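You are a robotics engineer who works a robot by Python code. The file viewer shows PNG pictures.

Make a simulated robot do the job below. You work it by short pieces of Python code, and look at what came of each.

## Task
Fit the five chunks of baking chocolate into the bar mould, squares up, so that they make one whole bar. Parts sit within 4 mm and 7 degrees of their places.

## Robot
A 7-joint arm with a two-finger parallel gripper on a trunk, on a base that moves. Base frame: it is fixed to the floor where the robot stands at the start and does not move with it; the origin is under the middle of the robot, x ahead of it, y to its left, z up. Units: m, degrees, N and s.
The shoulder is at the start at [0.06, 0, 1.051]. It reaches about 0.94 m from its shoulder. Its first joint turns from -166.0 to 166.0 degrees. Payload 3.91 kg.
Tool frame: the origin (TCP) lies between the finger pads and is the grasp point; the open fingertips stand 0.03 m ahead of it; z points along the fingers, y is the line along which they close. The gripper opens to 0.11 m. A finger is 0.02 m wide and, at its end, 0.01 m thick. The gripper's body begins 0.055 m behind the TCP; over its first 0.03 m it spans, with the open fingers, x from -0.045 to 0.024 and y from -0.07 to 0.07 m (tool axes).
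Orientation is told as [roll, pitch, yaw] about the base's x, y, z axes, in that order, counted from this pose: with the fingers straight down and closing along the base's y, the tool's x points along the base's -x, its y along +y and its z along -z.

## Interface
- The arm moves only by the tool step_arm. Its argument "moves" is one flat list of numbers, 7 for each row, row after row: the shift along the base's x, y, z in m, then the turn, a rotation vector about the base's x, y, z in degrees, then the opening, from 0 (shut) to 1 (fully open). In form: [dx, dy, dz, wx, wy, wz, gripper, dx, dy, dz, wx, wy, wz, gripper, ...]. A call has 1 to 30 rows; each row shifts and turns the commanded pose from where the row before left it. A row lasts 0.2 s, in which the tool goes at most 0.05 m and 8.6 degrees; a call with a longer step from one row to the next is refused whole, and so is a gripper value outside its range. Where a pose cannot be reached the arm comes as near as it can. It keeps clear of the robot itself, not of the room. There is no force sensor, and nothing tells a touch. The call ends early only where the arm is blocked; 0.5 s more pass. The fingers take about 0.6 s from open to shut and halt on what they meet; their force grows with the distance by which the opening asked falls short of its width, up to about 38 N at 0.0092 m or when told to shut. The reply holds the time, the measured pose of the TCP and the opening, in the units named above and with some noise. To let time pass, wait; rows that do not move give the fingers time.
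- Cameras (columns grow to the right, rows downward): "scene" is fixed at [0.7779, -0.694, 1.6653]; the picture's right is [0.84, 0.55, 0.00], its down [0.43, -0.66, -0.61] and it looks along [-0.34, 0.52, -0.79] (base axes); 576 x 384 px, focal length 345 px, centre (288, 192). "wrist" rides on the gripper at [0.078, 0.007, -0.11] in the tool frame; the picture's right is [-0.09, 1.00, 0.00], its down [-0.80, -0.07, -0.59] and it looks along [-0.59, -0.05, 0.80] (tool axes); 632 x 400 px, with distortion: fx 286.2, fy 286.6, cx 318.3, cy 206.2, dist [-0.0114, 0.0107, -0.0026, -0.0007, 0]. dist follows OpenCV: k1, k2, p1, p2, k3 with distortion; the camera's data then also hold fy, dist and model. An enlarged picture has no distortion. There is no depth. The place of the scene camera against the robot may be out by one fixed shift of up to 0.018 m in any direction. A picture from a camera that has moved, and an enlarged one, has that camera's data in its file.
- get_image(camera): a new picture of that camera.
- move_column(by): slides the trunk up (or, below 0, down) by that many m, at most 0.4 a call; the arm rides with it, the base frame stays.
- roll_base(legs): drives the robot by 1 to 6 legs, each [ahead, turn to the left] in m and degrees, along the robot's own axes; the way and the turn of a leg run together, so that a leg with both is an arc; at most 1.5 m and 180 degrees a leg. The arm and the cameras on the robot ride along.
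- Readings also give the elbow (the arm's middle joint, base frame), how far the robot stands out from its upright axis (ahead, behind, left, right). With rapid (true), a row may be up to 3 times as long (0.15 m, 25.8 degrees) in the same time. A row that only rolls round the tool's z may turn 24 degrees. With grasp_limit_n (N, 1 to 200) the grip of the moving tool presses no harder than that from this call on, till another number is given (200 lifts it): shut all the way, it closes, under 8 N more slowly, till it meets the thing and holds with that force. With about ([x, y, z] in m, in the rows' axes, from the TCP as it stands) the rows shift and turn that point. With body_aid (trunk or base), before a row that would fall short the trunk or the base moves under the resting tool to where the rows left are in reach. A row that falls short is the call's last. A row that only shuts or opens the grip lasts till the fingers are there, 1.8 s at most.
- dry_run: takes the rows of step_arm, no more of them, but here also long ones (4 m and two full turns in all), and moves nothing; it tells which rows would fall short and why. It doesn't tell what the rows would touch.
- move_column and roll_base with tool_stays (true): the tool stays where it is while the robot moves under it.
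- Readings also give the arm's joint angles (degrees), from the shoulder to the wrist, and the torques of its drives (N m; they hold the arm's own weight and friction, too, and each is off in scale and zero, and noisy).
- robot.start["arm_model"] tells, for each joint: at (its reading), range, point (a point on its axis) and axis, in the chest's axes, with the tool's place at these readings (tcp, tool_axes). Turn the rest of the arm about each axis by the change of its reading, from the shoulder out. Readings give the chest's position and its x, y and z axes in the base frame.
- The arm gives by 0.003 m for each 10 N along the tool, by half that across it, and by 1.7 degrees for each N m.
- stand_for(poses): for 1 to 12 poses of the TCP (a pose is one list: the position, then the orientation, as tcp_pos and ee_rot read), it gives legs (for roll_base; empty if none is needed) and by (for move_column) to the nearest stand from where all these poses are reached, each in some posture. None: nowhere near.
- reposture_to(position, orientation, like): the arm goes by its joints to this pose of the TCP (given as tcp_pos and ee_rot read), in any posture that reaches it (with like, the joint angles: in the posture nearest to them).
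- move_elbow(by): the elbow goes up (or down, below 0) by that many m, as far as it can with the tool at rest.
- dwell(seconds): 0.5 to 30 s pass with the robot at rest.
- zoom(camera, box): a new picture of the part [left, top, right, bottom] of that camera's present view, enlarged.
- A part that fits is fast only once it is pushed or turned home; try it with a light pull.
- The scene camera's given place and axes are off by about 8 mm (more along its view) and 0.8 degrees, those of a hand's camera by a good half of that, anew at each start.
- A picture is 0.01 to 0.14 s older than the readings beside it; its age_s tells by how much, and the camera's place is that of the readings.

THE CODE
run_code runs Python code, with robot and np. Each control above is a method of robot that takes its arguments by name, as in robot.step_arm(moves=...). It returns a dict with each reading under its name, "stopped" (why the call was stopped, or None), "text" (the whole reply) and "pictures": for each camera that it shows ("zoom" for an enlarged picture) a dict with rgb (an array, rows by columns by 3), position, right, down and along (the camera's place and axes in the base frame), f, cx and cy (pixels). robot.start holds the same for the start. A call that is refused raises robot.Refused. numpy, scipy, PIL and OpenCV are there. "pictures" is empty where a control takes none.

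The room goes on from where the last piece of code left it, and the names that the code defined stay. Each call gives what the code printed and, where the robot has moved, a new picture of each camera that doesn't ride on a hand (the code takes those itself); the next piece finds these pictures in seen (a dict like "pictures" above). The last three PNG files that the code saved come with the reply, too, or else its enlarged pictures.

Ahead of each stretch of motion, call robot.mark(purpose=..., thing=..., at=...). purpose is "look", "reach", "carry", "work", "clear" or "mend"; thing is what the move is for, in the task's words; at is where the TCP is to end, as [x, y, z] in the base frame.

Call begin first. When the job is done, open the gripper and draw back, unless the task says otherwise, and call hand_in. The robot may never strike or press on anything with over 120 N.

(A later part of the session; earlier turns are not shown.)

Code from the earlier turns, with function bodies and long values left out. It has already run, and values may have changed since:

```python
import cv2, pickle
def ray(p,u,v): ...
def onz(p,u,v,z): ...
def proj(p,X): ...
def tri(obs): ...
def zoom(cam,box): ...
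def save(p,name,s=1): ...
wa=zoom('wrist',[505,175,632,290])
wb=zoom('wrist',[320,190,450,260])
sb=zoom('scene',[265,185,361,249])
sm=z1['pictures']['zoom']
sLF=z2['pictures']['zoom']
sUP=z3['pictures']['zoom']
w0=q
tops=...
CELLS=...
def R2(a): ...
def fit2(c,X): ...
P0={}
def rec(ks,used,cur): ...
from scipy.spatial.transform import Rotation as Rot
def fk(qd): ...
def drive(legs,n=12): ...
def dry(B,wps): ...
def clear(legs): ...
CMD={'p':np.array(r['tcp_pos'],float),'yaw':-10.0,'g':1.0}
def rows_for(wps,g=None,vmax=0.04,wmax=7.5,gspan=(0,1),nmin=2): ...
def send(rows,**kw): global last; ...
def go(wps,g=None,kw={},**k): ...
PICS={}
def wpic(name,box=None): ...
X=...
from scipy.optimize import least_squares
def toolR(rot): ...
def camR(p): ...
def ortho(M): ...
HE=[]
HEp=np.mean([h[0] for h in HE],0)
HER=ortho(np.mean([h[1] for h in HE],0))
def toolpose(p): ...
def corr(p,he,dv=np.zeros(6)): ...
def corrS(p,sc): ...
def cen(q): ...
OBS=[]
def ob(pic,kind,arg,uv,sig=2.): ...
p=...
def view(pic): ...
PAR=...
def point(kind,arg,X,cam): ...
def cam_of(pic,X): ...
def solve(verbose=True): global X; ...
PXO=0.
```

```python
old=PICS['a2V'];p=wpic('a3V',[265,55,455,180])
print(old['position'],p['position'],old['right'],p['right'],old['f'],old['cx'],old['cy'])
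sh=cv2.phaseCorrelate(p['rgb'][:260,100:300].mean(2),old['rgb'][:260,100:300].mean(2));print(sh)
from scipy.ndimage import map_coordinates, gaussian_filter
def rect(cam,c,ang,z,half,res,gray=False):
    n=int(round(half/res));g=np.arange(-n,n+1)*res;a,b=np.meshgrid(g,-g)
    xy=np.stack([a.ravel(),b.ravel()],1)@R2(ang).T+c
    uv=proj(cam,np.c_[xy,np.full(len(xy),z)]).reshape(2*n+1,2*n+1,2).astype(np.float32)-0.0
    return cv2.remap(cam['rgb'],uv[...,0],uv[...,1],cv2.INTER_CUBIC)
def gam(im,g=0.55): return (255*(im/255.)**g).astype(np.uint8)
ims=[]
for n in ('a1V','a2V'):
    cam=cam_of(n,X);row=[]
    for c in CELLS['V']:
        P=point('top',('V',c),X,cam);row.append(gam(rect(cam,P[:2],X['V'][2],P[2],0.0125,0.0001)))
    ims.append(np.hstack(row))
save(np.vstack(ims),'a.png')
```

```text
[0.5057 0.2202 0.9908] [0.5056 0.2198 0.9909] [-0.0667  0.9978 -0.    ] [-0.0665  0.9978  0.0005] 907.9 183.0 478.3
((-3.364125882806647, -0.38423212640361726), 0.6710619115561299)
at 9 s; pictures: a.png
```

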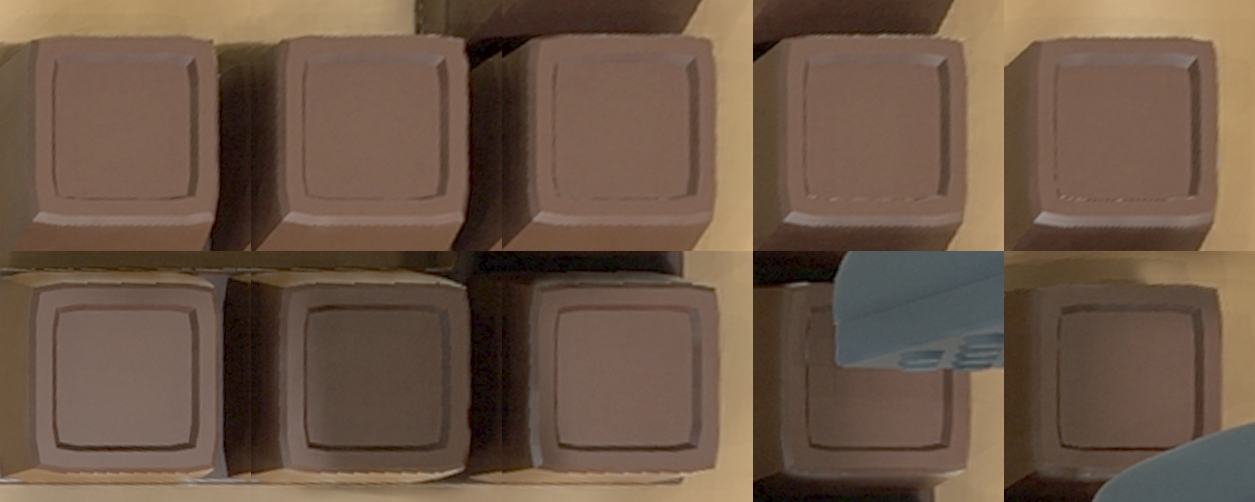

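```python
import time
def ring(cam,P,ang,search=0.003):
    res=0.0001;half=0.0085+search
    im=rect(cam,P[:2],ang,P[2],half,res).astype(np.float32).sum(2);L=gaussian_filter(np.log(im+25),0.9);n=L.shape[0]//2;m=int(search/res)
    sides=[]
    for ax,sg in ((0,1),(0,-1),(1,1),(1,-1)):
        acc=np.zeros((2*m+1,2*m+1));ts=np.arange(-60,61,4)
        gy,gx=np.mgrid[-m:m+1,-m:m+1]
        for t in ts:
            h=73.5-4.5*abs(t/69.)**2.5
            def S(hh):
                dx,dy=(sg*hh,t) if ax==0 else (t,sg*hh)
                return map_coordinates(L,[n+gy+dy,n+gx+dx],order=1)
            acc+=np.clip(S(h+2)-S(h-1.5),-.12,.12)
        sides.append(np.abs(acc/len(ts)))
    sc=np.sum(np.log(np.array(sides)+0.012),0);sc=gaussian_filter(sc,0.7)
    j,i=np.unravel_index(sc.argmax(),sc.shape)
    d=np.array([i-m,-(j-m)])*res
    return np.r_[P[:2]+R2(ang)@d,P[2]],sc.max(),d
def drawring(im,cam,P,ang,s=2,col=(0,255,0)):
    t=np.linspace(-1,1,9);h=(73.5-4.5*np.abs(t)**2.5)*1e-4;sd=np.c_[h,t*0.0069]
    xy=np.vstack([sd@R2(a).T for a in (0,90,180,270)])@R2(ang).T+P[:2]
    uv=(proj(cam,np.c_[xy,np.full(len(xy),P[2])])+0.5)*s-0.5
    cv2.polylines(im,[np.rint(uv*16).astype(np.int32)],True,col,1,cv2.LINE_AA,4)
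def big(cam,s=2,g=0.6): return np.ascontiguousarray(gam(cv2.resize(cam['rgb'],None,fx=s,fy=s,interpolation=cv2.INTER_CUBIC),g))
def findtops(pic,k,cells=None,search=0.003,add=True,name='a.png',im=None):
    cam=cam_of(pic,X);im=big(cam) if im is None else im
    for c in (cells or CELLS[k]):
        P=point('top',(k,c),X,cam);Q,sc,d=ring(cam,P,X[k][2],search);uv=proj(cam,Q)[0];print(pic,k,c,d*1000,round(sc,1))
        drawring(im,cam,Q,X[k][2])
        if add: OBS[:]=[o for o in OBS if not(o[0]==pic and o[1]=='top' and o[2]==(k,c))];ob(pic,'top',(k,c),uv*2,2)
    save(im,name);return im
findtops('a1V','V',name='a.png');findtops('a3V','V',[(0,0),(1,0),(2,0),(2,2)],name='b.png');findtops('a2V','V',[(0,0),(1,0),(2,0),(2,2)],name='c.png')
solve()
```

```text
a1V V (0, 0) [-0.1 -0.1] -10.0
a1V V (1, 0) [-0.2 -0.3] -10.2
a1V V (2, 0) [-0.3 -0.2] -10.0
a1V V (2, 1) [-0.3 -1.7] -10.4
a1V V (2, 2) [-0.3 -1.8] -10.3
a3V V (0, 0) [0.  0.2] -8.2
a3V V (1, 0) [0.  0.1] -8.2
a3V V (2, 0) [0.3 0.1] -8.4
a3V V (2, 2) [0.1 0.2] -8.6
a2V V (0, 0) [ 0.  -0.1] -8.2
a2V V (1, 0) [ 0.  -0.2] -8.2
a2V V (2, 0) [ 0.3 -0.2] -8.3
a2V V (2, 2) [ 0.  -0.1] -8.6
he [ 0.0039 -0.0014 -0.002   0.3961 -0.2807 -0.2   ] +- [0.001  0.0004 0.0015 0.1426 0.2082 0.1525]
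sc [-0.0131  0.0032  0.0098  0.675   0.4711  0.039 ] +- [0.0058 0.0033 0.0055 0.2219 0.2836 0.1952]
zt [0.7995] +- [0.0018]
s [0.0238] +- [0.0001]
H [0.0149] +- [0.0003]
hb [0.0111] +- [0.0001]
mo [0.4612 0.1577 7.8013] +- [0.0009 0.0005 0.1805]
md [0.0558 0.0798 0.015 ] +- [0.0003 0.0003 0.0006]
fin [0.0094 0.0005 0.0301] +- [0.0002 0.0003 0.0007]
V [0.5476 0.2253 9.2833] +- [0.0009 0.0004 0.1885]
L [ 0.4666 -0.2855  8.8221] +- [0.0018 0.0013 0.6478]
F [ 0.5233 -0.3809 20.1547] +- [0.0021 0.0015 0.5398]
U [ 0.5244 -0.4974 33.1507] +- [0.0024 0.0019 0.5807]
P [ 0.5445 -0.5947  2.5185] +- [0.0027 0.0023 0.6164]
c1 [ 0.4221 -0.2474] +- [0.0017 0.0013]
c2 [ 0.4648 -0.2421] +- [0.0018 0.0012]
c3 [ 0.4481 -0.0969] +- [0.0014 0.001 ]
c4 [0.5835 0.0042] +- [0.0012 0.0008]
va1 [-0.0002 -0.0002  0.0006  0.0973 -0.0507  0.0119] +- [0.0004 0.0004 0.0005 0.1023 0.098  0.0826]
va2 [ 0.0001  0.0003 -0.0002 -0.028   0.0178  0.0239] +- [0.0004 0.0004 0.0004 0.096  0.0984 0.0857]
vw0 [ 0.0011  0.0006 -0.0005 -0.1771  0.0322 -0.0468] +- [0.0017 0.0016 0.0009 0.1437 0.1347 0.1432]
va3 [ 0.0001 -0.0001 -0.0002 -0.0044  0.0033 -0.0161] +- [0.0004 0.0004 0.0004 0.0975 0.0987 0.0936]
rms 0.7318106730070271
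  big ('a1V', 'top', ('V', (2, 1))) [ 4.7028 -0.2972]
  big ('a1V', 'top', ('V', (2, 2))) [ 4.6554 -0.0794]
at 9 s; pictures: a.png, b.png, c.png
```

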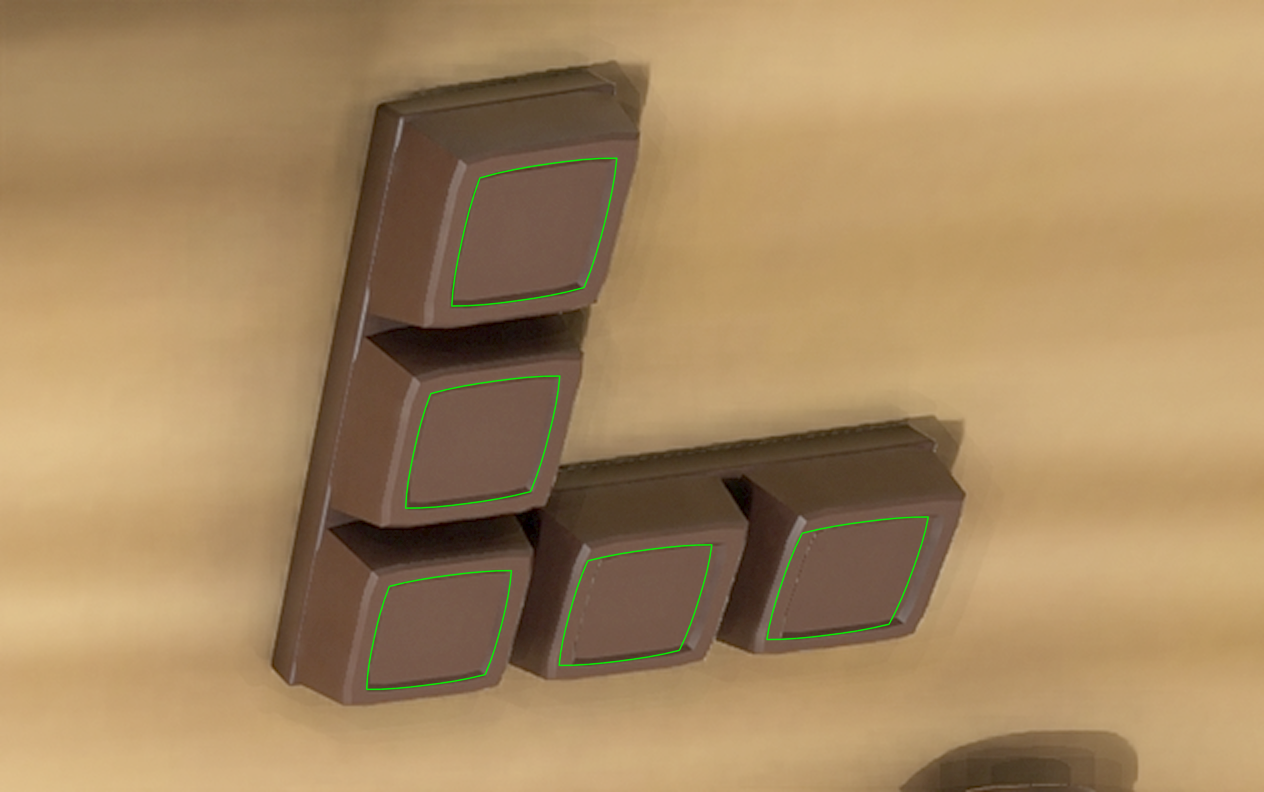

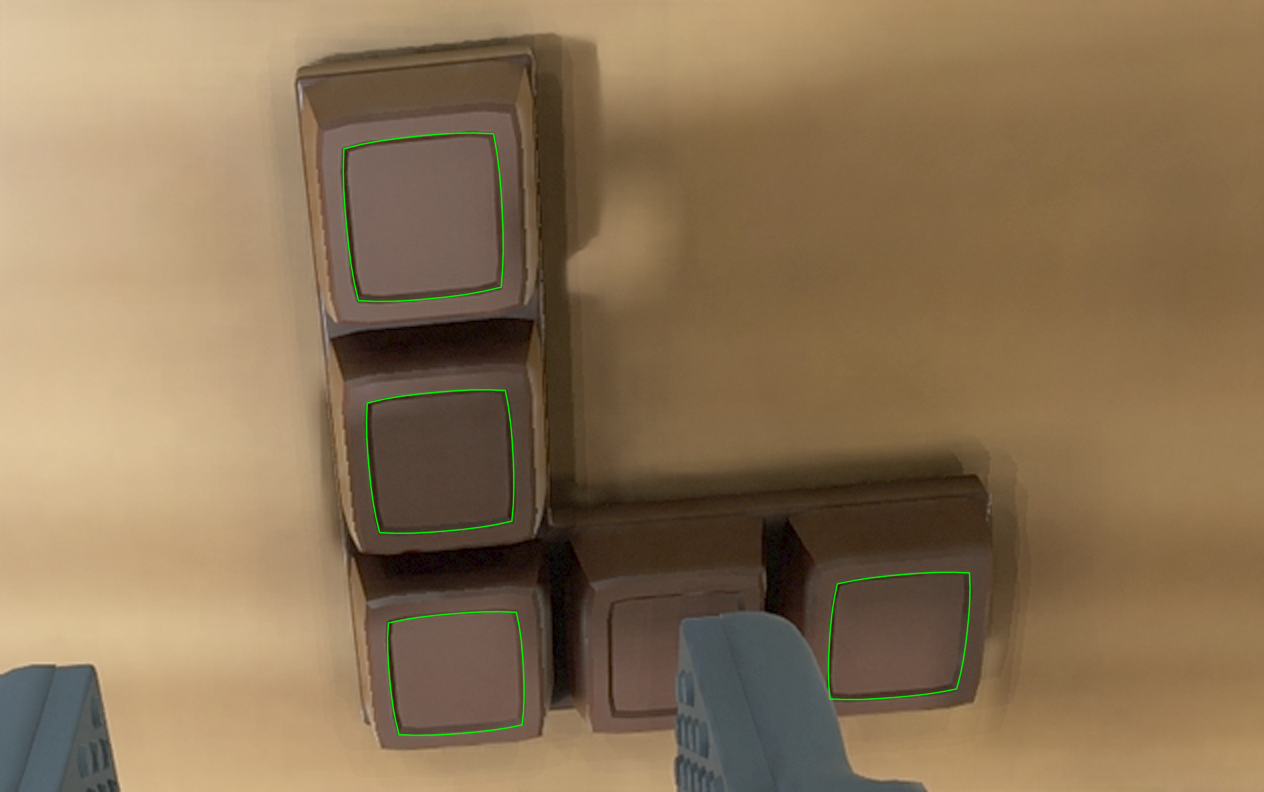

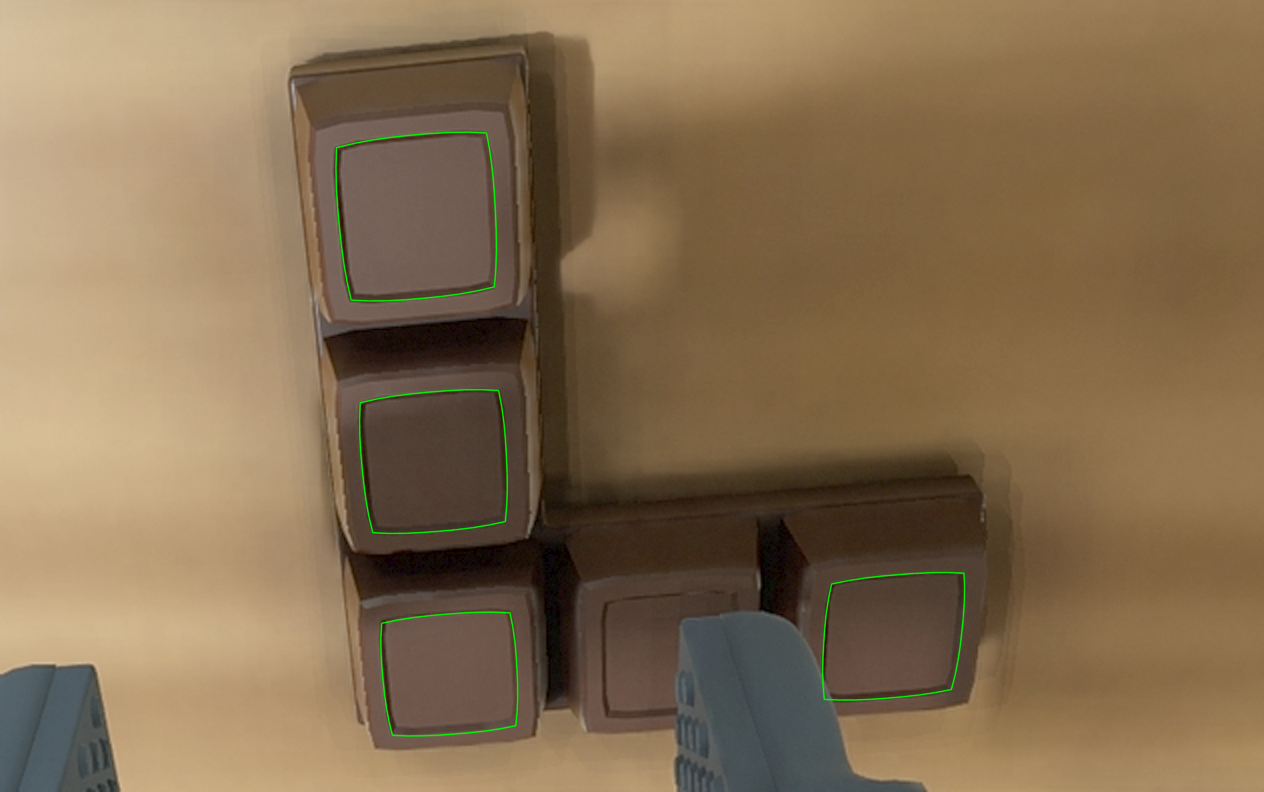

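```python
OBS[:]=[o for o in OBS if not(o[0]=='a1V' and o[1]=='top')]
for c,q in zip(CELLS['V'],[[(478,178),(617,158),(589,291),(451,307)],[(428,393),(561,374),(535,493),(406,510)],[(385,586),(514,569),(491,677),(367,692)],[(601,560),(729,542),(697,651),(572,666)],[(815,533),(941,514),(904,625),(780,640)]]): ob('a1V','top',('V',c),cen(q))
solve(False)
def eul(Rt): return Rot.from_matrix(Rt@np.diag([-1.,1,-1])).as_euler('xyz',degrees=True)
def now(pic): c=cam_of(pic,X);return c['T'],eul(c['Rt'])
def aim(pic,P,yaw):
    t_,e=now(pic);cp,cy=PICS[pic]['cmd'];return (*(cp+np.array(P)-t_),cy+(yaw-e[2]))
G=point('top',('V',(1,0)),X,None)+[0,0,0.03-0.006];print(G,X['V'],now('a3V'))
w=aim('a3V',G,X['V'][2]);print(w)
robot.mark(purpose='reach',thing='V-shaped chunk of chocolate',at=[float(v) for v in G])
go([(w[0],w[1],w[2]+0.018,w[3]),w],g=0.38,vmax=0.015)
time.sleep(1.0)
p=wpic('a4V',[245,110,495,265]);save(big(p),'a.png');print(now('a4V'))
```

```text
rms 0.4406112791524092
[0.5712 0.2291 0.8384] [0.5476 0.2252 9.4117] (array([0.5828, 0.225 , 0.8808]), array([-0.0532,  0.1701,  8.8513]))
(np.float64(0.5713849569596783), np.float64(0.2320816433826361), np.float64(0.8375677570290306), np.float64(9.560415754184964))
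stopped None t 10.6 tcp [0.5711, 0.2323, 0.836] [0.0, 0.1, 9.5] open 0.0422 | cmd [0.5714 0.2321 0.8376] 9.56
  q [-44.6, 38.9, -3.9, 110.4, 4.9, 30.9, 17.9] tq [-0.21, -19.05, -0.16, -5.07, 0.06, -0.12, 0.08] elbow [0.3854, 0.1337, 1.3258] chest [0.103, -0.0087, 1.0522]
(array([0.5703, 0.2317, 0.837 ]), array([-0.0845,  0.0278,  9.3476]))
at 11 s; pictures: scene, a.png
```

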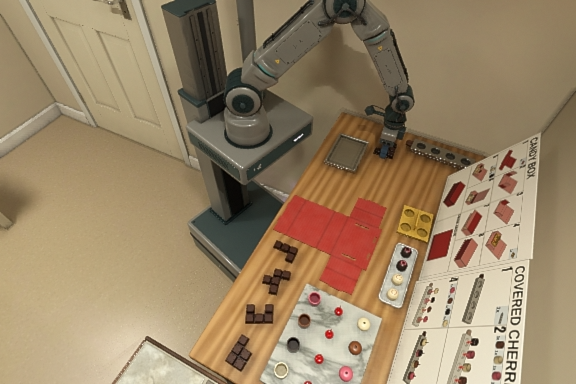

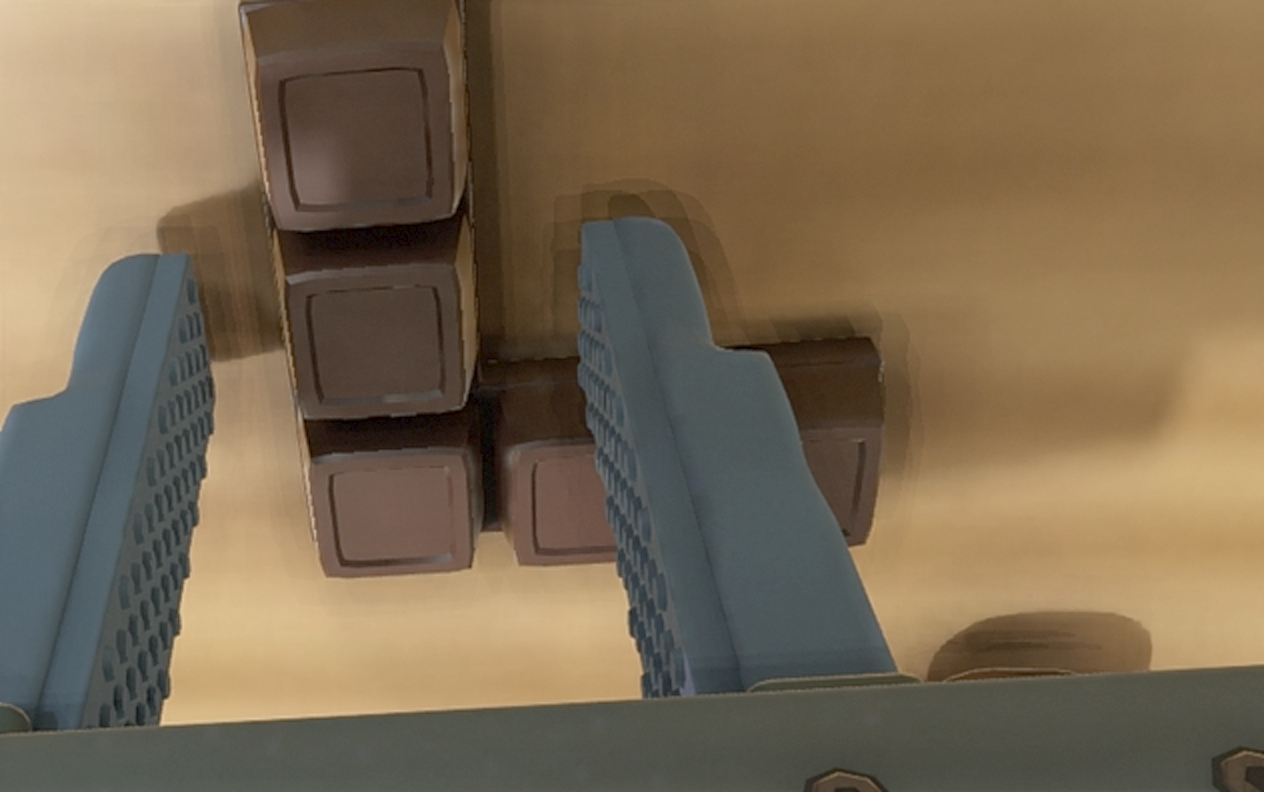

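```python
findtops('a4V','V',[(0,0),(1,0),(2,0)],name='a.png')
for d,uv in zip([(1,-1),(1,1),(-1,-1)],[(189,253),(583,222),(215,400)]): ob('a4V','fin',(d,0.0422),uv,3)
solve()
c=cam_of('a4V',X);print('cell in tool',c['Rt'].T@(point('top',('V',(1,0)),X,None)-c['T']))
sg=zoom('scene',[340,120,412,168]);save(sg,'b.png',2)
```

```text
a4V V (0, 0) [-0.6  1. ] -8.8
a4V V (1, 0) [-0.8  1.1] -9.8
a4V V (2, 0) [-1.  1.] -9.2
he [ 0.0035 -0.0013 -0.002   0.417  -0.1181 -0.1718] +- [0.0009 0.0004 0.0015 0.1296 0.1885 0.1466]
sc [-0.0137  0.0017  0.0106  0.6749  0.4299  0.0171] +- [0.0057 0.0032 0.0054 0.2183 0.2812 0.1889]
zt [0.7982] +- [0.0017]
s [0.0239] +- [0.0001]
H [0.0154] +- [0.0003]
hb [0.0111] +- [0.0001]
mo [0.461  0.1577 7.7598] +- [0.0009 0.0005 0.1751]
md [0.0559 0.0799 0.0155] +- [0.0003 0.0003 0.0005]
fin [0.0095 0.0004 0.0301] +- [0.0002 0.0003 0.0007]
V [0.5476 0.2255 9.4057] +- [0.0009 0.0004 0.1776]
L [ 0.4662 -0.2861  8.7311] +- [0.0017 0.0012 0.6477]
F [ 0.523  -0.3818 20.1402] +- [0.002  0.0015 0.5361]
U [ 0.5241 -0.4984 33.1347] +- [0.0024 0.0018 0.5791]
P [ 0.5441 -0.5959  2.5004] +- [0.0027 0.0022 0.6126]
c1 [ 0.4217 -0.2478] +- [0.0017 0.0012]
c2 [ 0.4644 -0.2425] +- [0.0017 0.0012]
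c3 [ 0.4478 -0.097 ] +- [0.0014 0.001 ]
c4 [0.5834 0.0039] +- [0.0011 0.0007]
va1 [-0.0002 -0.0002  0.0003  0.0504 -0.021  -0.0441] +- [0.0004 0.0004 0.0005 0.0919 0.094  0.0819]
va2 [-0.0001  0.0005 -0.0004 -0.0121  0.0154  0.0524] +- [0.0003 0.0003 0.0004 0.095  0.098  0.0868]
vw0 [ 0.0007  0.0001 -0.0002 -0.1237 -0.0003 -0.0364] +- [0.0017 0.0016 0.0009 0.1311 0.1312 0.1404]
va3 [-0.0001  0.0002 -0.0002  0.0051  0.0113  0.0099] +- [0.0003 0.0003 0.0004 0.0973 0.0987 0.0928]
va4 [ 0.0004 -0.0005  0.0003 -0.007  -0.0126 -0.0002] +- [0.0004 0.0004 0.0005 0.0999 0.0997 0.0969]
rms 0.44806974118940257
cell in tool [-0.0003 -0.0018  0.0237]
at 11 s; pictures: a.png, b.png
```

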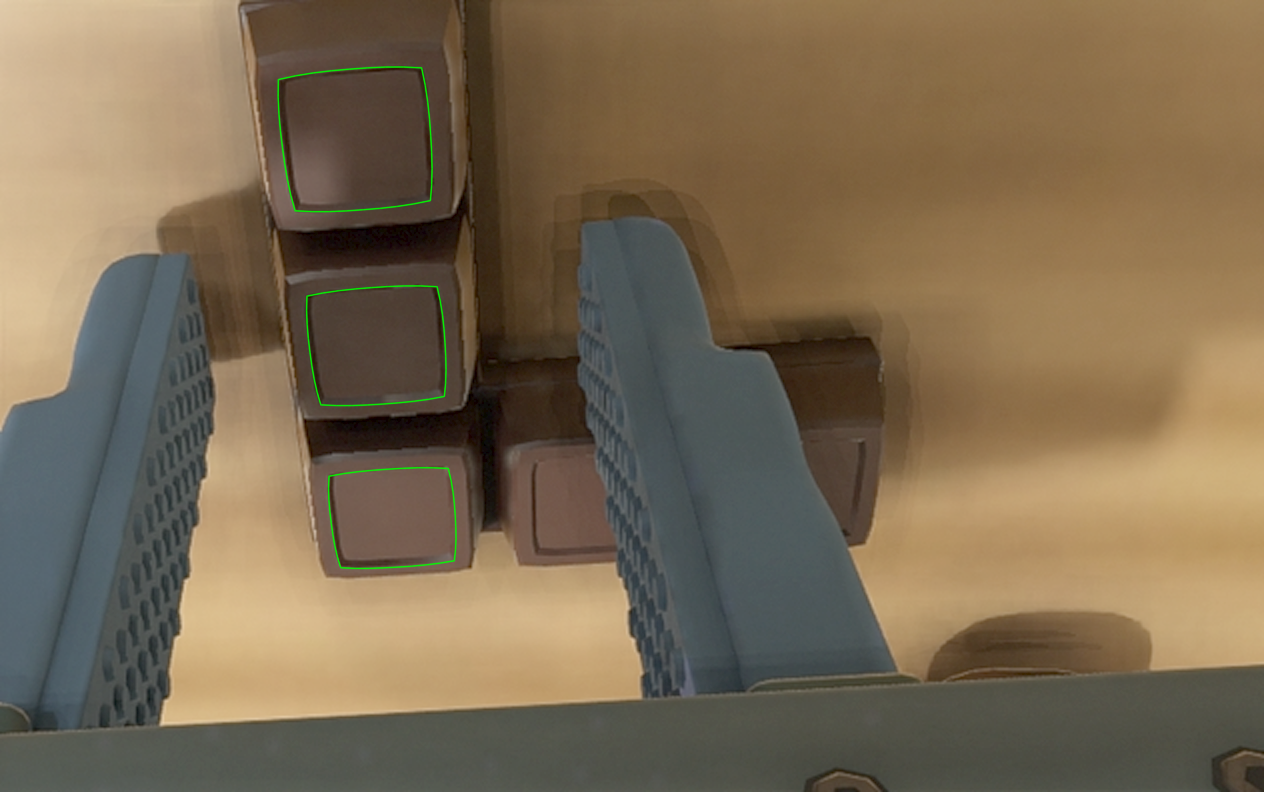

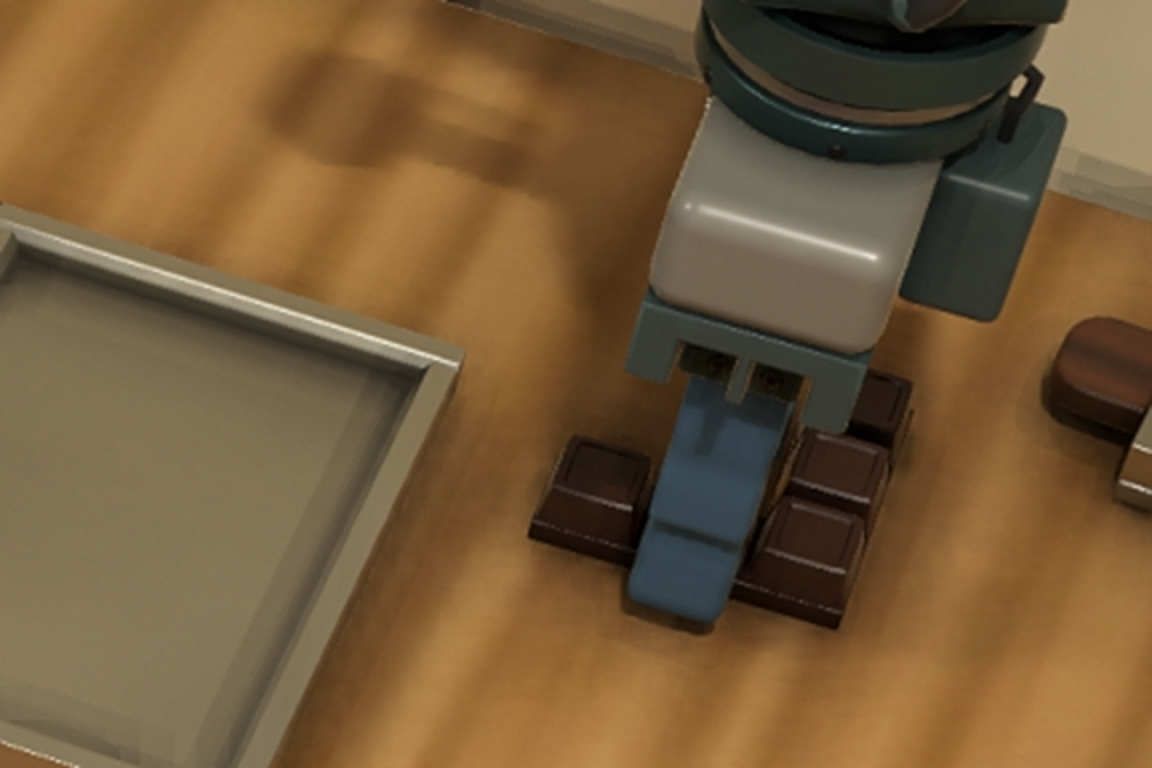

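```python
robot.mark(purpose='reach',thing='V-shaped chunk of chocolate',at=[0.571,0.230,0.837])
send([[0.0003,-0.0018,0,0,0,0,0.28],[0,0,0,0,0,0,0.0],[0,0,0,0,0,0,0.0]],grasp_limit_n=15)
time.sleep(0.8)
p=wpic('a5V',[245,100,475,245]);save(big(p),'a.png');print(now('a5V'))
```

```text
stopped None t 12.2 tcp [0.5724, 0.2304, 0.8394] [0.1, 0.1, 9.6] open 0.0208 | cmd [0.5717 0.2303 0.8376] 9.56
  q [-44.4, 38.9, -3.8, 110.5, 4.9, 30.8, 17.6] tq [-0.05, -19.02, -0.08, -5.12, 0.07, -0.07, 0.03] elbow [0.3849, 0.1291, 1.3266] chest [0.1029, -0.0088, 1.0522]
(array([0.5715, 0.231 , 0.8378]), array([-0.0291,  0.0583,  9.4947]))
at 12 s; pictures: scene, a.png
```

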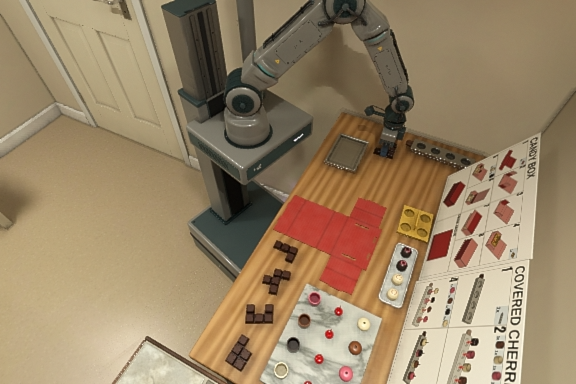

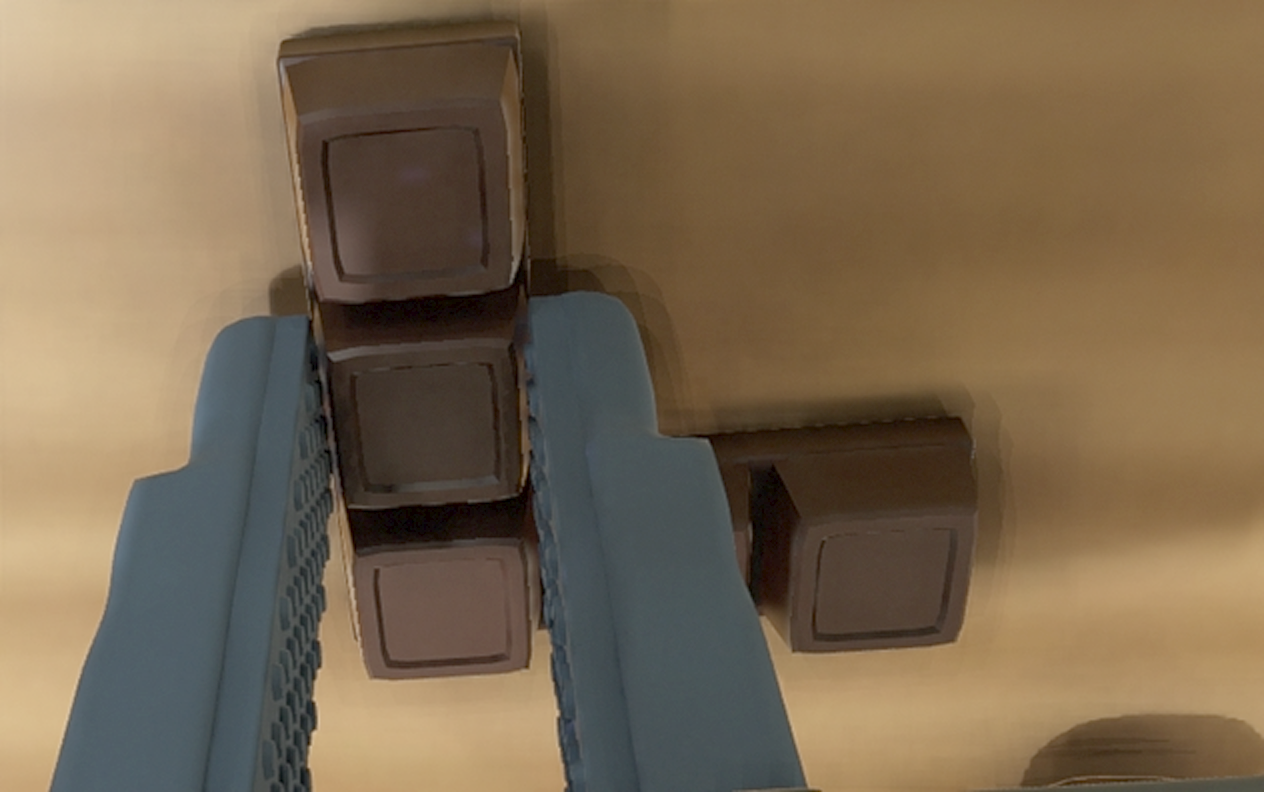

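```python
def inhand(pic,k,cells,gc,ang,depth=0.006,search=0.003,name='a.png',init=None,quiet=False):
    # pose of the chunk's top plane in a z-up hand frame (x=-tool x, y=tool y); gc: gripped point in cells; ang: chunk angle - hand yaw
    cam=cam_of(pic,X);Rh=cam['Rt']@np.diag([-1.,1,-1]);s=X['s'][0]
    y0=np.array([0,0,-0.03+depth,0,0,ang]) if init is None else np.array(init)
    def W(y,c): return cam['T']+Rh@(y[:3]+Rot.from_euler('xyz',y[3:],degrees=True).apply([*((np.array(c)-gc)*s),0]))
    yaw=eul(cam['Rt'])[2];im=big(cam);uv=[]
    for c in cells:
        Q,sc,d=ring(cam,W(y0,c),yaw+y0[5],search);uv.append(proj(cam,Q)[0]);drawring(im,cam,Q,yaw+y0[5])
        if not quiet: print(c,d*1000,round(sc,1))
    pr=np.array([.003,.003,.0015,1.5,1.5,3])
    r_=least_squares(lambda u:np.r_[np.concatenate([(proj(cam,W(y0+u*pr,c))[0]-q)/0.6 for c,q in zip(cells,uv)]),u],np.zeros(6))
    y=y0+r_.x*pr;print('in hand',y[:3]*1000,y[3:],'res',np.abs(r_.fun[:-6]).max().round(2));save(im,name);return y
yV=inhand('a5V','V',[(0,0),(1,0),(2,0),(2,2)],np.array([1,0]),0)
def cellW(i,j): return X['mo'][:2]+R2(X['mo'][2])@(np.array([i-1.5,j-2.5])*X['s'][0])
tg=cellW(3,4);print(tg)
robot.mark(purpose='carry',thing='V-shaped chunk of chocolate',at=[float(tg[0]),float(tg[1]),0.843])
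c0=CMD['p'].copy()
go([(c0[0],c0[1],0.862,9.6),(0.54,0.215,0.885,50),(tg[0],tg[1],0.868,X['mo'][2]+90)],vmax=0.02)
time.sleep(1.0)
p=wpic('b1');save(big(p),'b.png');print(now('b1'))
```

```text
(0, 0) [ 1.  -0.1] -8.9
(1, 0) [1.1 0.5] -9.2
(2, 0) [ 1.1 -0.1] -8.5
(2, 2) [ 0.7 -0.2] -9.2
in hand [  1.3144   0.0687 -24.4495] [-0.6081 -0.4534  0.033 ] res 3.44
[0.4917 0.1981]
stopped None t 15.9 tcp [0.4918, 0.1987, 0.8689] [0.1, -0.2, 97.7] open 0.0208 | cmd [0.4917 0.1981 0.868 ] 97.76
  q [-28.2, 28.4, 17.8, 126.9, -18.4, 27.1, -47.3] tq [0.14, -15.46, 1.64, -4.96, 0.13, 0.06, 0.09] elbow [0.3598, 0.0604, 1.3677] chest [0.1029, -0.0088, 1.0522]
(array([0.492 , 0.1982, 0.869 ]), array([-0.0686, -0.0724, 97.672 ]))
at 16 s; pictures: scene, a.png, b.png
```

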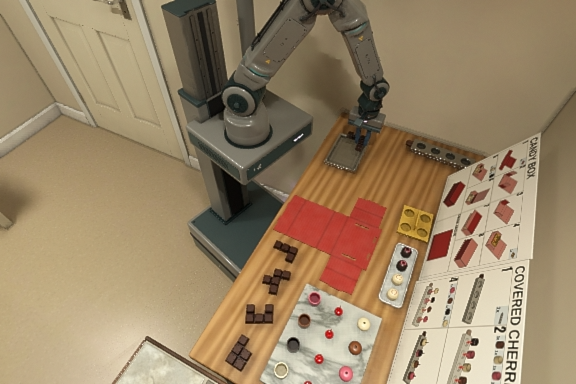

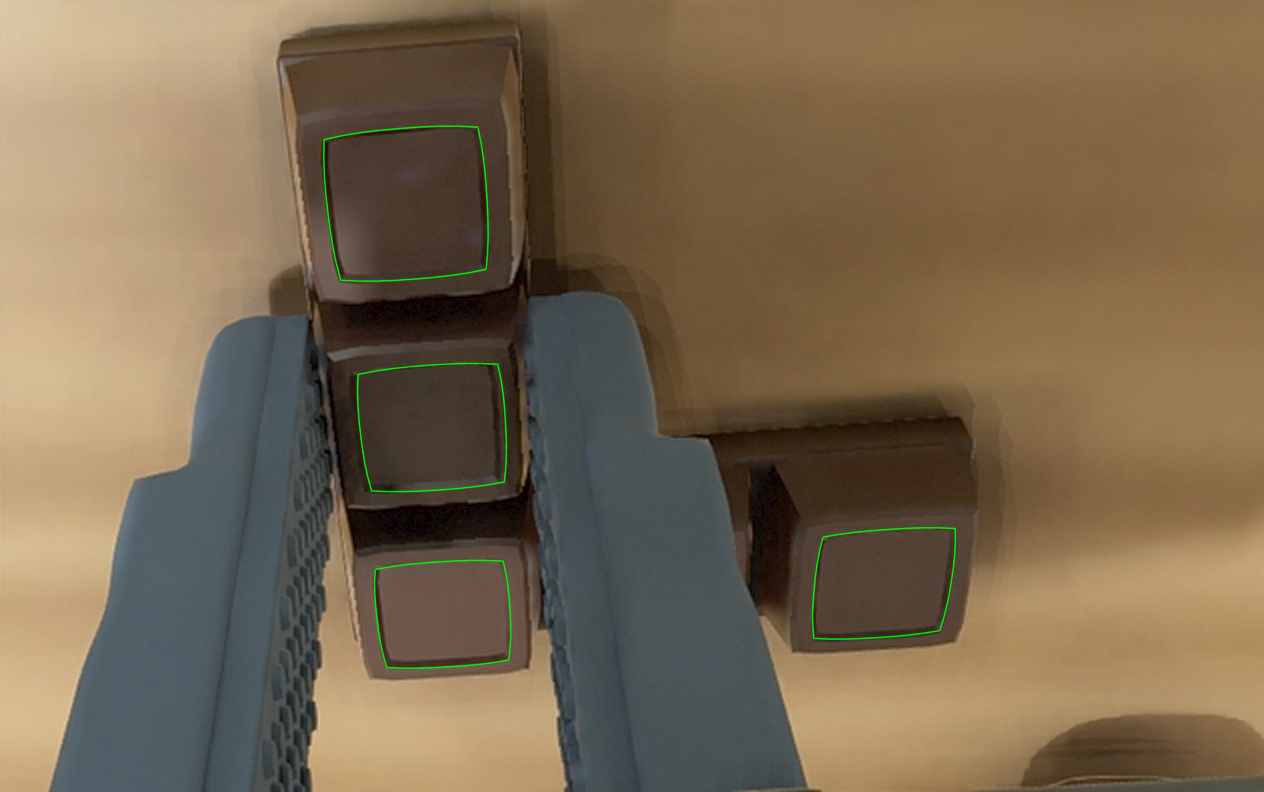

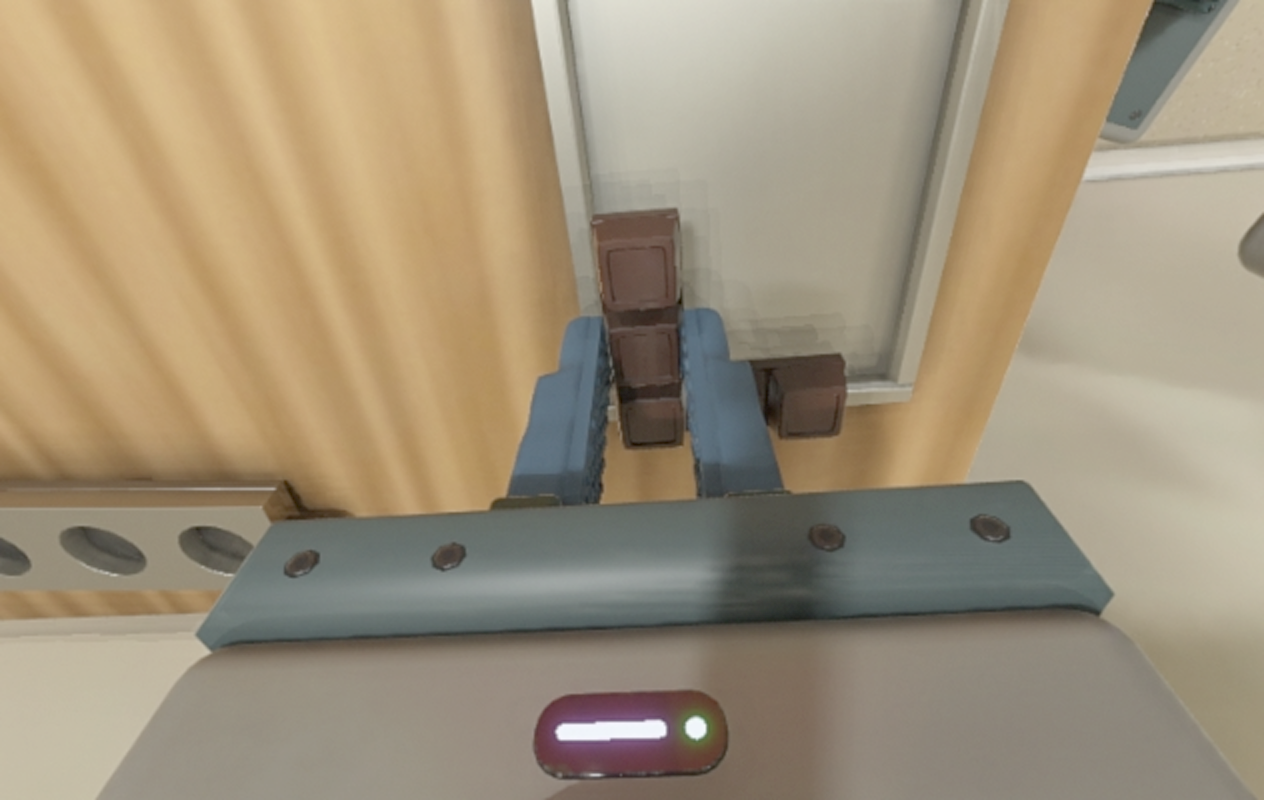

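```python
p=wpic('b1V',[245,100,475,245]);yV=inhand('b1V','V',[(0,0),(1,0),(2,0),(2,2)],np.array([1,0]),0,init=[.001,0,-.024,0,0,0],search=0.002,name='a.png')
p=wpic('b1M',[240,0,540,215]);save(p,'b.png',2)
p=wpic('b1K',[385,145,490,215]);save(p,'c.png',2)
```

```text
(0, 0) [ 0.  -0.2] -9.2
(1, 0) [ 0.3 -0.1] -9.4
(2, 0) [-0.2 -0.1] -8.6
(2, 2) [ 0.1 -0.2] -9.1
in hand [  1.1275  -0.1557 -24.1289] [0.2337 0.2582 0.0217] res 1.73
at 16 s; pictures: a.png, b.png, c.png
```

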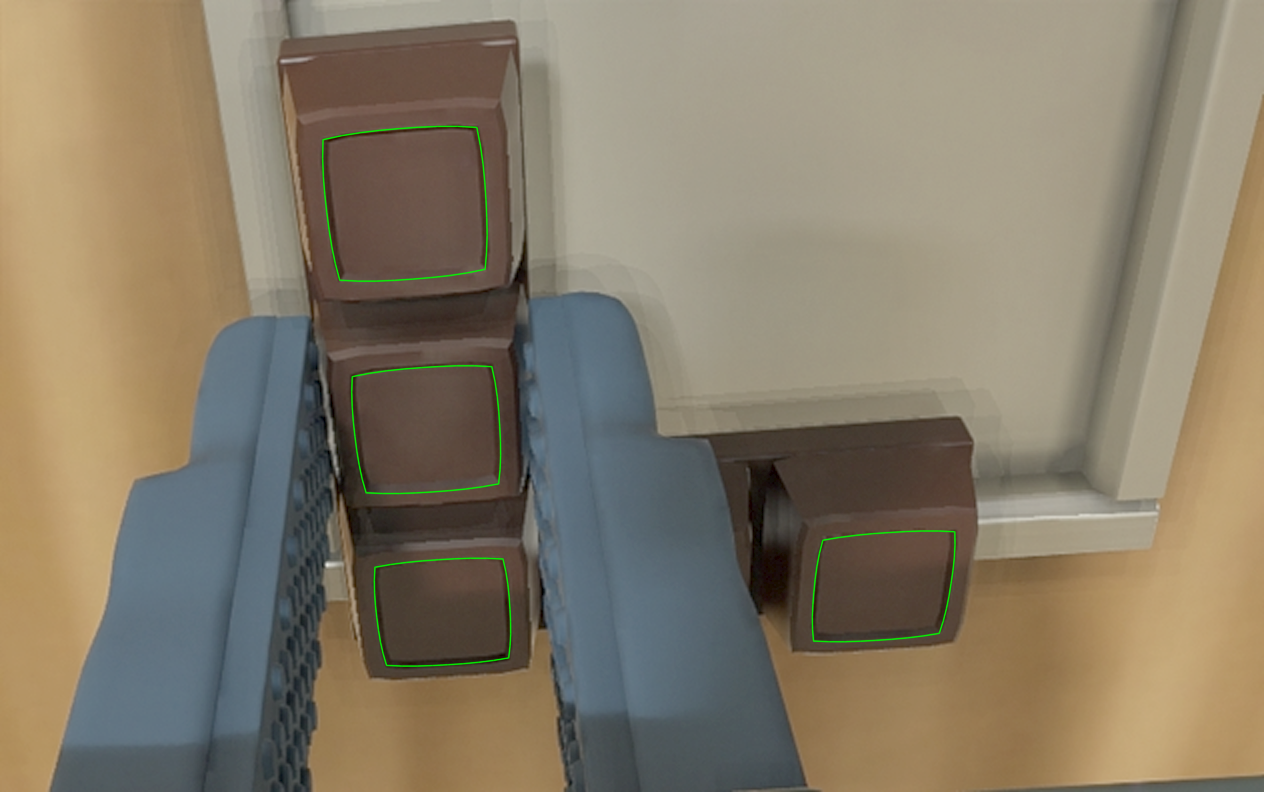

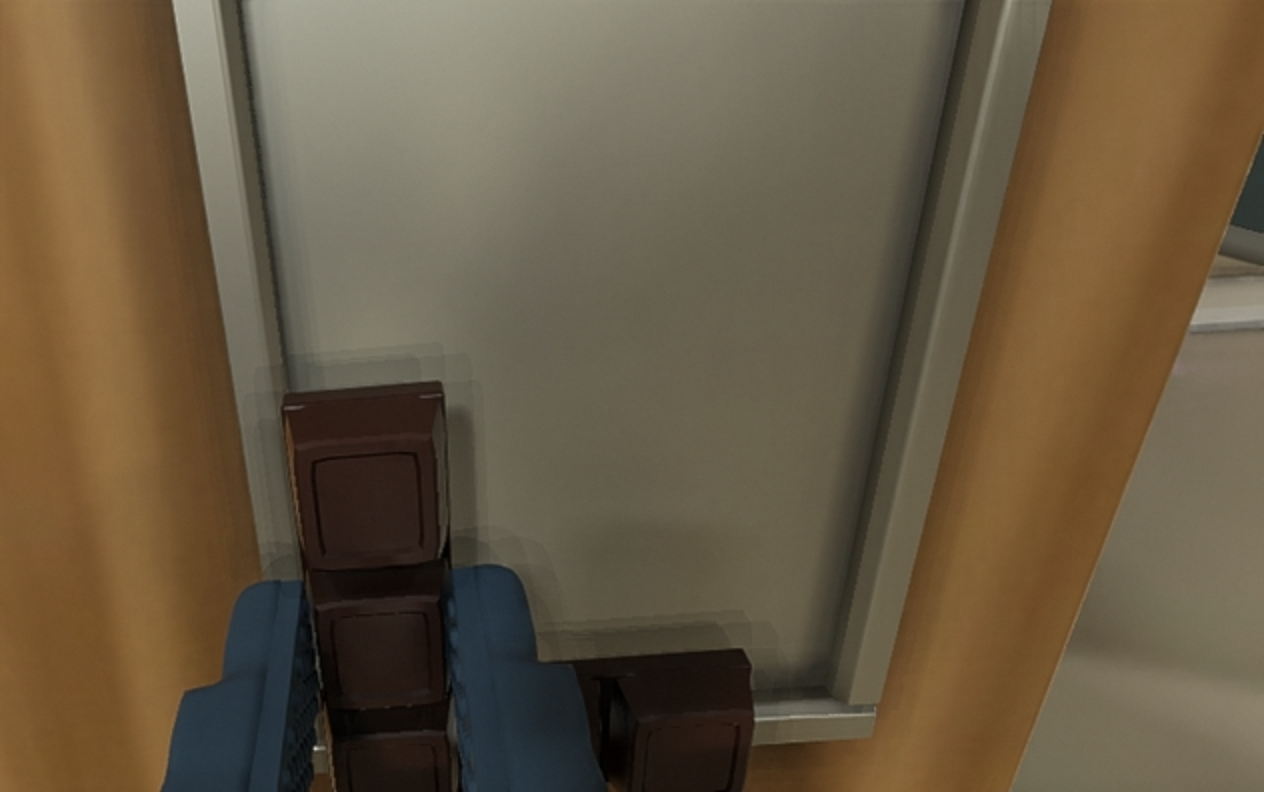

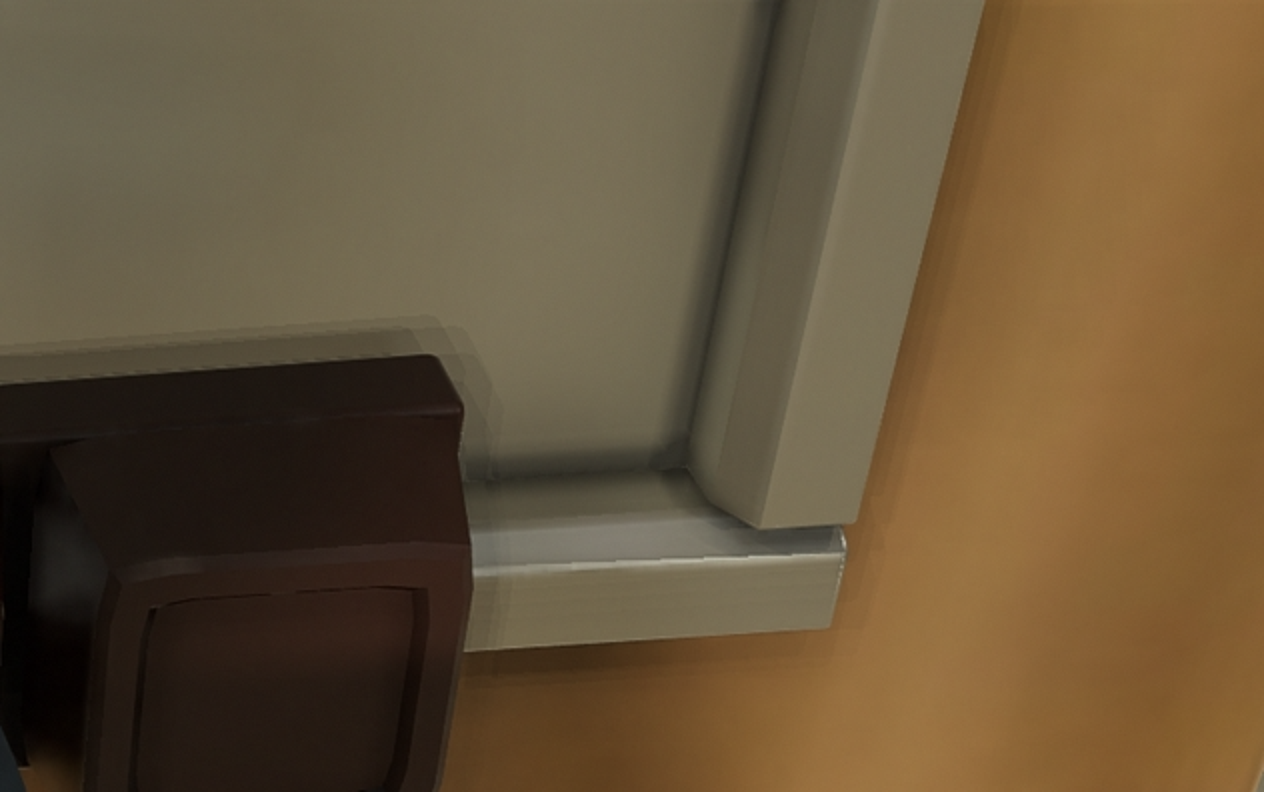

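```python
def mline(arg,X,t):
    ax,sg=arg;h=X['md'];xy=np.array([sg*h[0],t*h[1]]) if ax==0 else np.array([t*h[0],sg*h[1]])
    return np.r_[X['mo'][:2]+R2(X['mo'][2])@xy,X['zt'][0]+h[2]]
def resid(pic,kind,arg,uv,sig,X,cam):
    if kind=='ml':
        a,b=proj(cam,[mline(arg[:2],X,arg[2]-.1),mline(arg[:2],X,arg[2]+.1)]);d=(b-a)/np.linalg.norm(b-a)
        return np.array([(d[0]*(uv-a)[1]-d[1]*(uv-a)[0])/sig,0])
    return (proj(cam,point(kind,arg,X,cam))[0]-uv)/sig
def solve(verbose=True):
    global X
    for o in OBS:
        v=view(o[0])
        if v!='S' and 'v'+v not in PAR: PAR['v'+v]=(np.zeros(6),[.0006]*3+[.1]*3)
    keys=list(PAR);x0=np.concatenate([np.array(PAR[k][0],float) for k in keys]);sg=np.concatenate([PAR[k][1] for k in keys]);ix=np.cumsum([0]+[len(PAR[k][0]) for k in keys])
    un=lambda x:{k:x[ix[i]:ix[i+1]] for i,k in enumerate(keys)}
    def res(y):
        X=un(x0+y*sg);cams={n:cam_of(n,X) for n in {o[0] for o in OBS}}
        return np.concatenate([resid(*o,X,cams[o[0]]) for o in OBS]+[y])
    ys=(np.concatenate([np.array(X.get(k,PAR[k][0]),float) for k in keys])-x0)/sg
    r_=least_squares(res,ys,loss='soft_l1',f_scale=2.,ftol=1e-5,max_nfev=15);X=un(x0+r_.x*sg);SD=un(np.sqrt(np.diag(np.linalg.inv(r_.jac.T@r_.jac)))*sg)
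    for k in keys:
        if verbose is True or (verbose and k in verbose): print(k,X[k],'+-',SD[k])
    e=r_.fun[:2*len(OBS)].reshape(-1,2);print('rms',np.sqrt((e**2).mean()))
    for o,ee in zip(OBS,e):
        if np.abs(ee).max()>2.5: print('  big',o[:3],ee)
def findedges(pic,items,name='a.png',rng=0.005,im=None):
    cam=cam_of(pic,X);f=cam['rgb'].astype(float)+4;S=gaussian_filter(np.log(f[...,0]/f[...,2]),0.7);im=big(cam) if im is None else im
    OBS[:]=[o for o in OBS if not(o[0]==pic and o[1]=='ml')]
    for ax,sg,ts in items:
        nrm=np.r_[R2(X['mo'][2])@([sg,0] if ax==0 else [0,sg]),0];out=[]
        for t in ts:
            ds=np.arange(-rng,rng,0.0001);prof=0
            for dt in (-.02,-.01,0,.01,.02):
                uv=proj(cam,mline((ax,sg),X,t+dt)+np.outer(ds,nrm));prof=prof+map_coordinates(S,[uv[:,1],uv[:,0]],order=1,mode='nearest')/5
            g=np.gradient(gaussian_filter(prof,2));i=g.argmax();uv=proj(cam,mline((ax,sg),X,t)+ds[i]*nrm)[0]
            if not(3<uv[0]<cam['rgb'].shape[1]-3 and 3<uv[1]<cam['rgb'].shape[0]-3): continue
            out.append(round(ds[i]*1000,1));ob(pic,'ml',(ax,sg,t),uv*2,2.5);cv2.circle(im,tuple(int(v) for v in uv*2+0.5),4,(0,255,0),1)
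        print(ax,sg,out)
    save(im,name);return im
findedges('b1M',[(0,1,[-.3,-.1,.1,.3,.5]),(0,-1,[-.3,0,.3,.6,.85]),(1,1,[-.9,-.7,-.55])])
ob('b1K','mo',(-1,1),(830,628),3)
solve(['he','zt','s','H','hb','mo','md','vb1'])
def mloc(P): return np.r_[R2(-X['mo'][2])@(P[:2]-X['mo'][:2]),P[2]-X['zt'][0]]
c=cam_of('b1K',X);zr=X['zt'][0]+X['md'][2]
for n,(u,v) in {'long wall end outer':(855,523),'long wall end inner top':(760,528),'end wall top inner':(600,568)}.items(): print(n,mloc(onz(c,u/2,v/2,zr)))
for dz in (0.003,0.004,0.005,0.006,0.007,0.01,0.011): print(dz,mloc(onz(c,688/2,466/2,X['zt'][0]+dz)),mloc(onz(c,714/2,502/2,X['zt'][0]+dz)))
```

```text
0 1 [np.float64(1.2), np.float64(1.2), np.float64(1.2), np.float64(1.2), np.float64(4.5)]
0 -1 [np.float64(-0.3), np.float64(-0.3), np.float64(-0.3), np.float64(-0.3), np.float64(-0.4)]
1 1 [np.float64(2.0), np.float64(2.0), np.float64(-4.7)]
he [ 0.0031 -0.0013 -0.0018  0.407  -0.0421 -0.1421] +- [0.0008 0.0004 0.0011 0.1275 0.1694 0.1405]
zt [0.7983] +- [0.0013]
s [0.0239] +- [0.0001]
H [0.0154] +- [0.0003]
hb [0.0111] +- [0.0001]
mo [0.4611 0.1581 7.664 ] +- [0.0006 0.0004 0.1591]
md [0.056  0.0799 0.0156] +- [0.0002 0.0003 0.0005]
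vb1 [-0.0007 -0.0006 -0.0007 -0.0244 -0.0131  0.0347] +- [0.0005 0.0006 0.0006 0.0983 0.0993 0.0928]
rms 1.0292212956885087
  big ('b1M', 'ml', (0, 1, 0.5)) [7.0619 0.    ]
  big ('b1M', 'ml', (1, 1, -0.55)) [10.7393  0.    ]
long wall end outer [-0.056   0.0722  0.0156]
long wall end inner top [-0.0503  0.0721  0.0156]
end wall top inner [-0.041   0.0743  0.0156]
0.003 [-0.0508  0.0757  0.003 ] [-0.053   0.0787  0.003 ]
0.004 [-0.0504  0.075   0.004 ] [-0.0525  0.078   0.004 ]
0.005 [-0.0499  0.0743  0.005 ] [-0.0521  0.0773  0.005 ]
0.006 [-0.0495  0.0737  0.006 ] [-0.0516  0.0766  0.006 ]
0.007 [-0.049  0.073  0.007] [-0.0512  0.0759  0.007 ]
0.01 [-0.0477  0.0709  0.01  ] [-0.0498  0.0738  0.01  ]
0.011 [-0.0472  0.0703  0.011 ] [-0.0493  0.0731  0.011 ]
at 16 s; pictures: a.png
```

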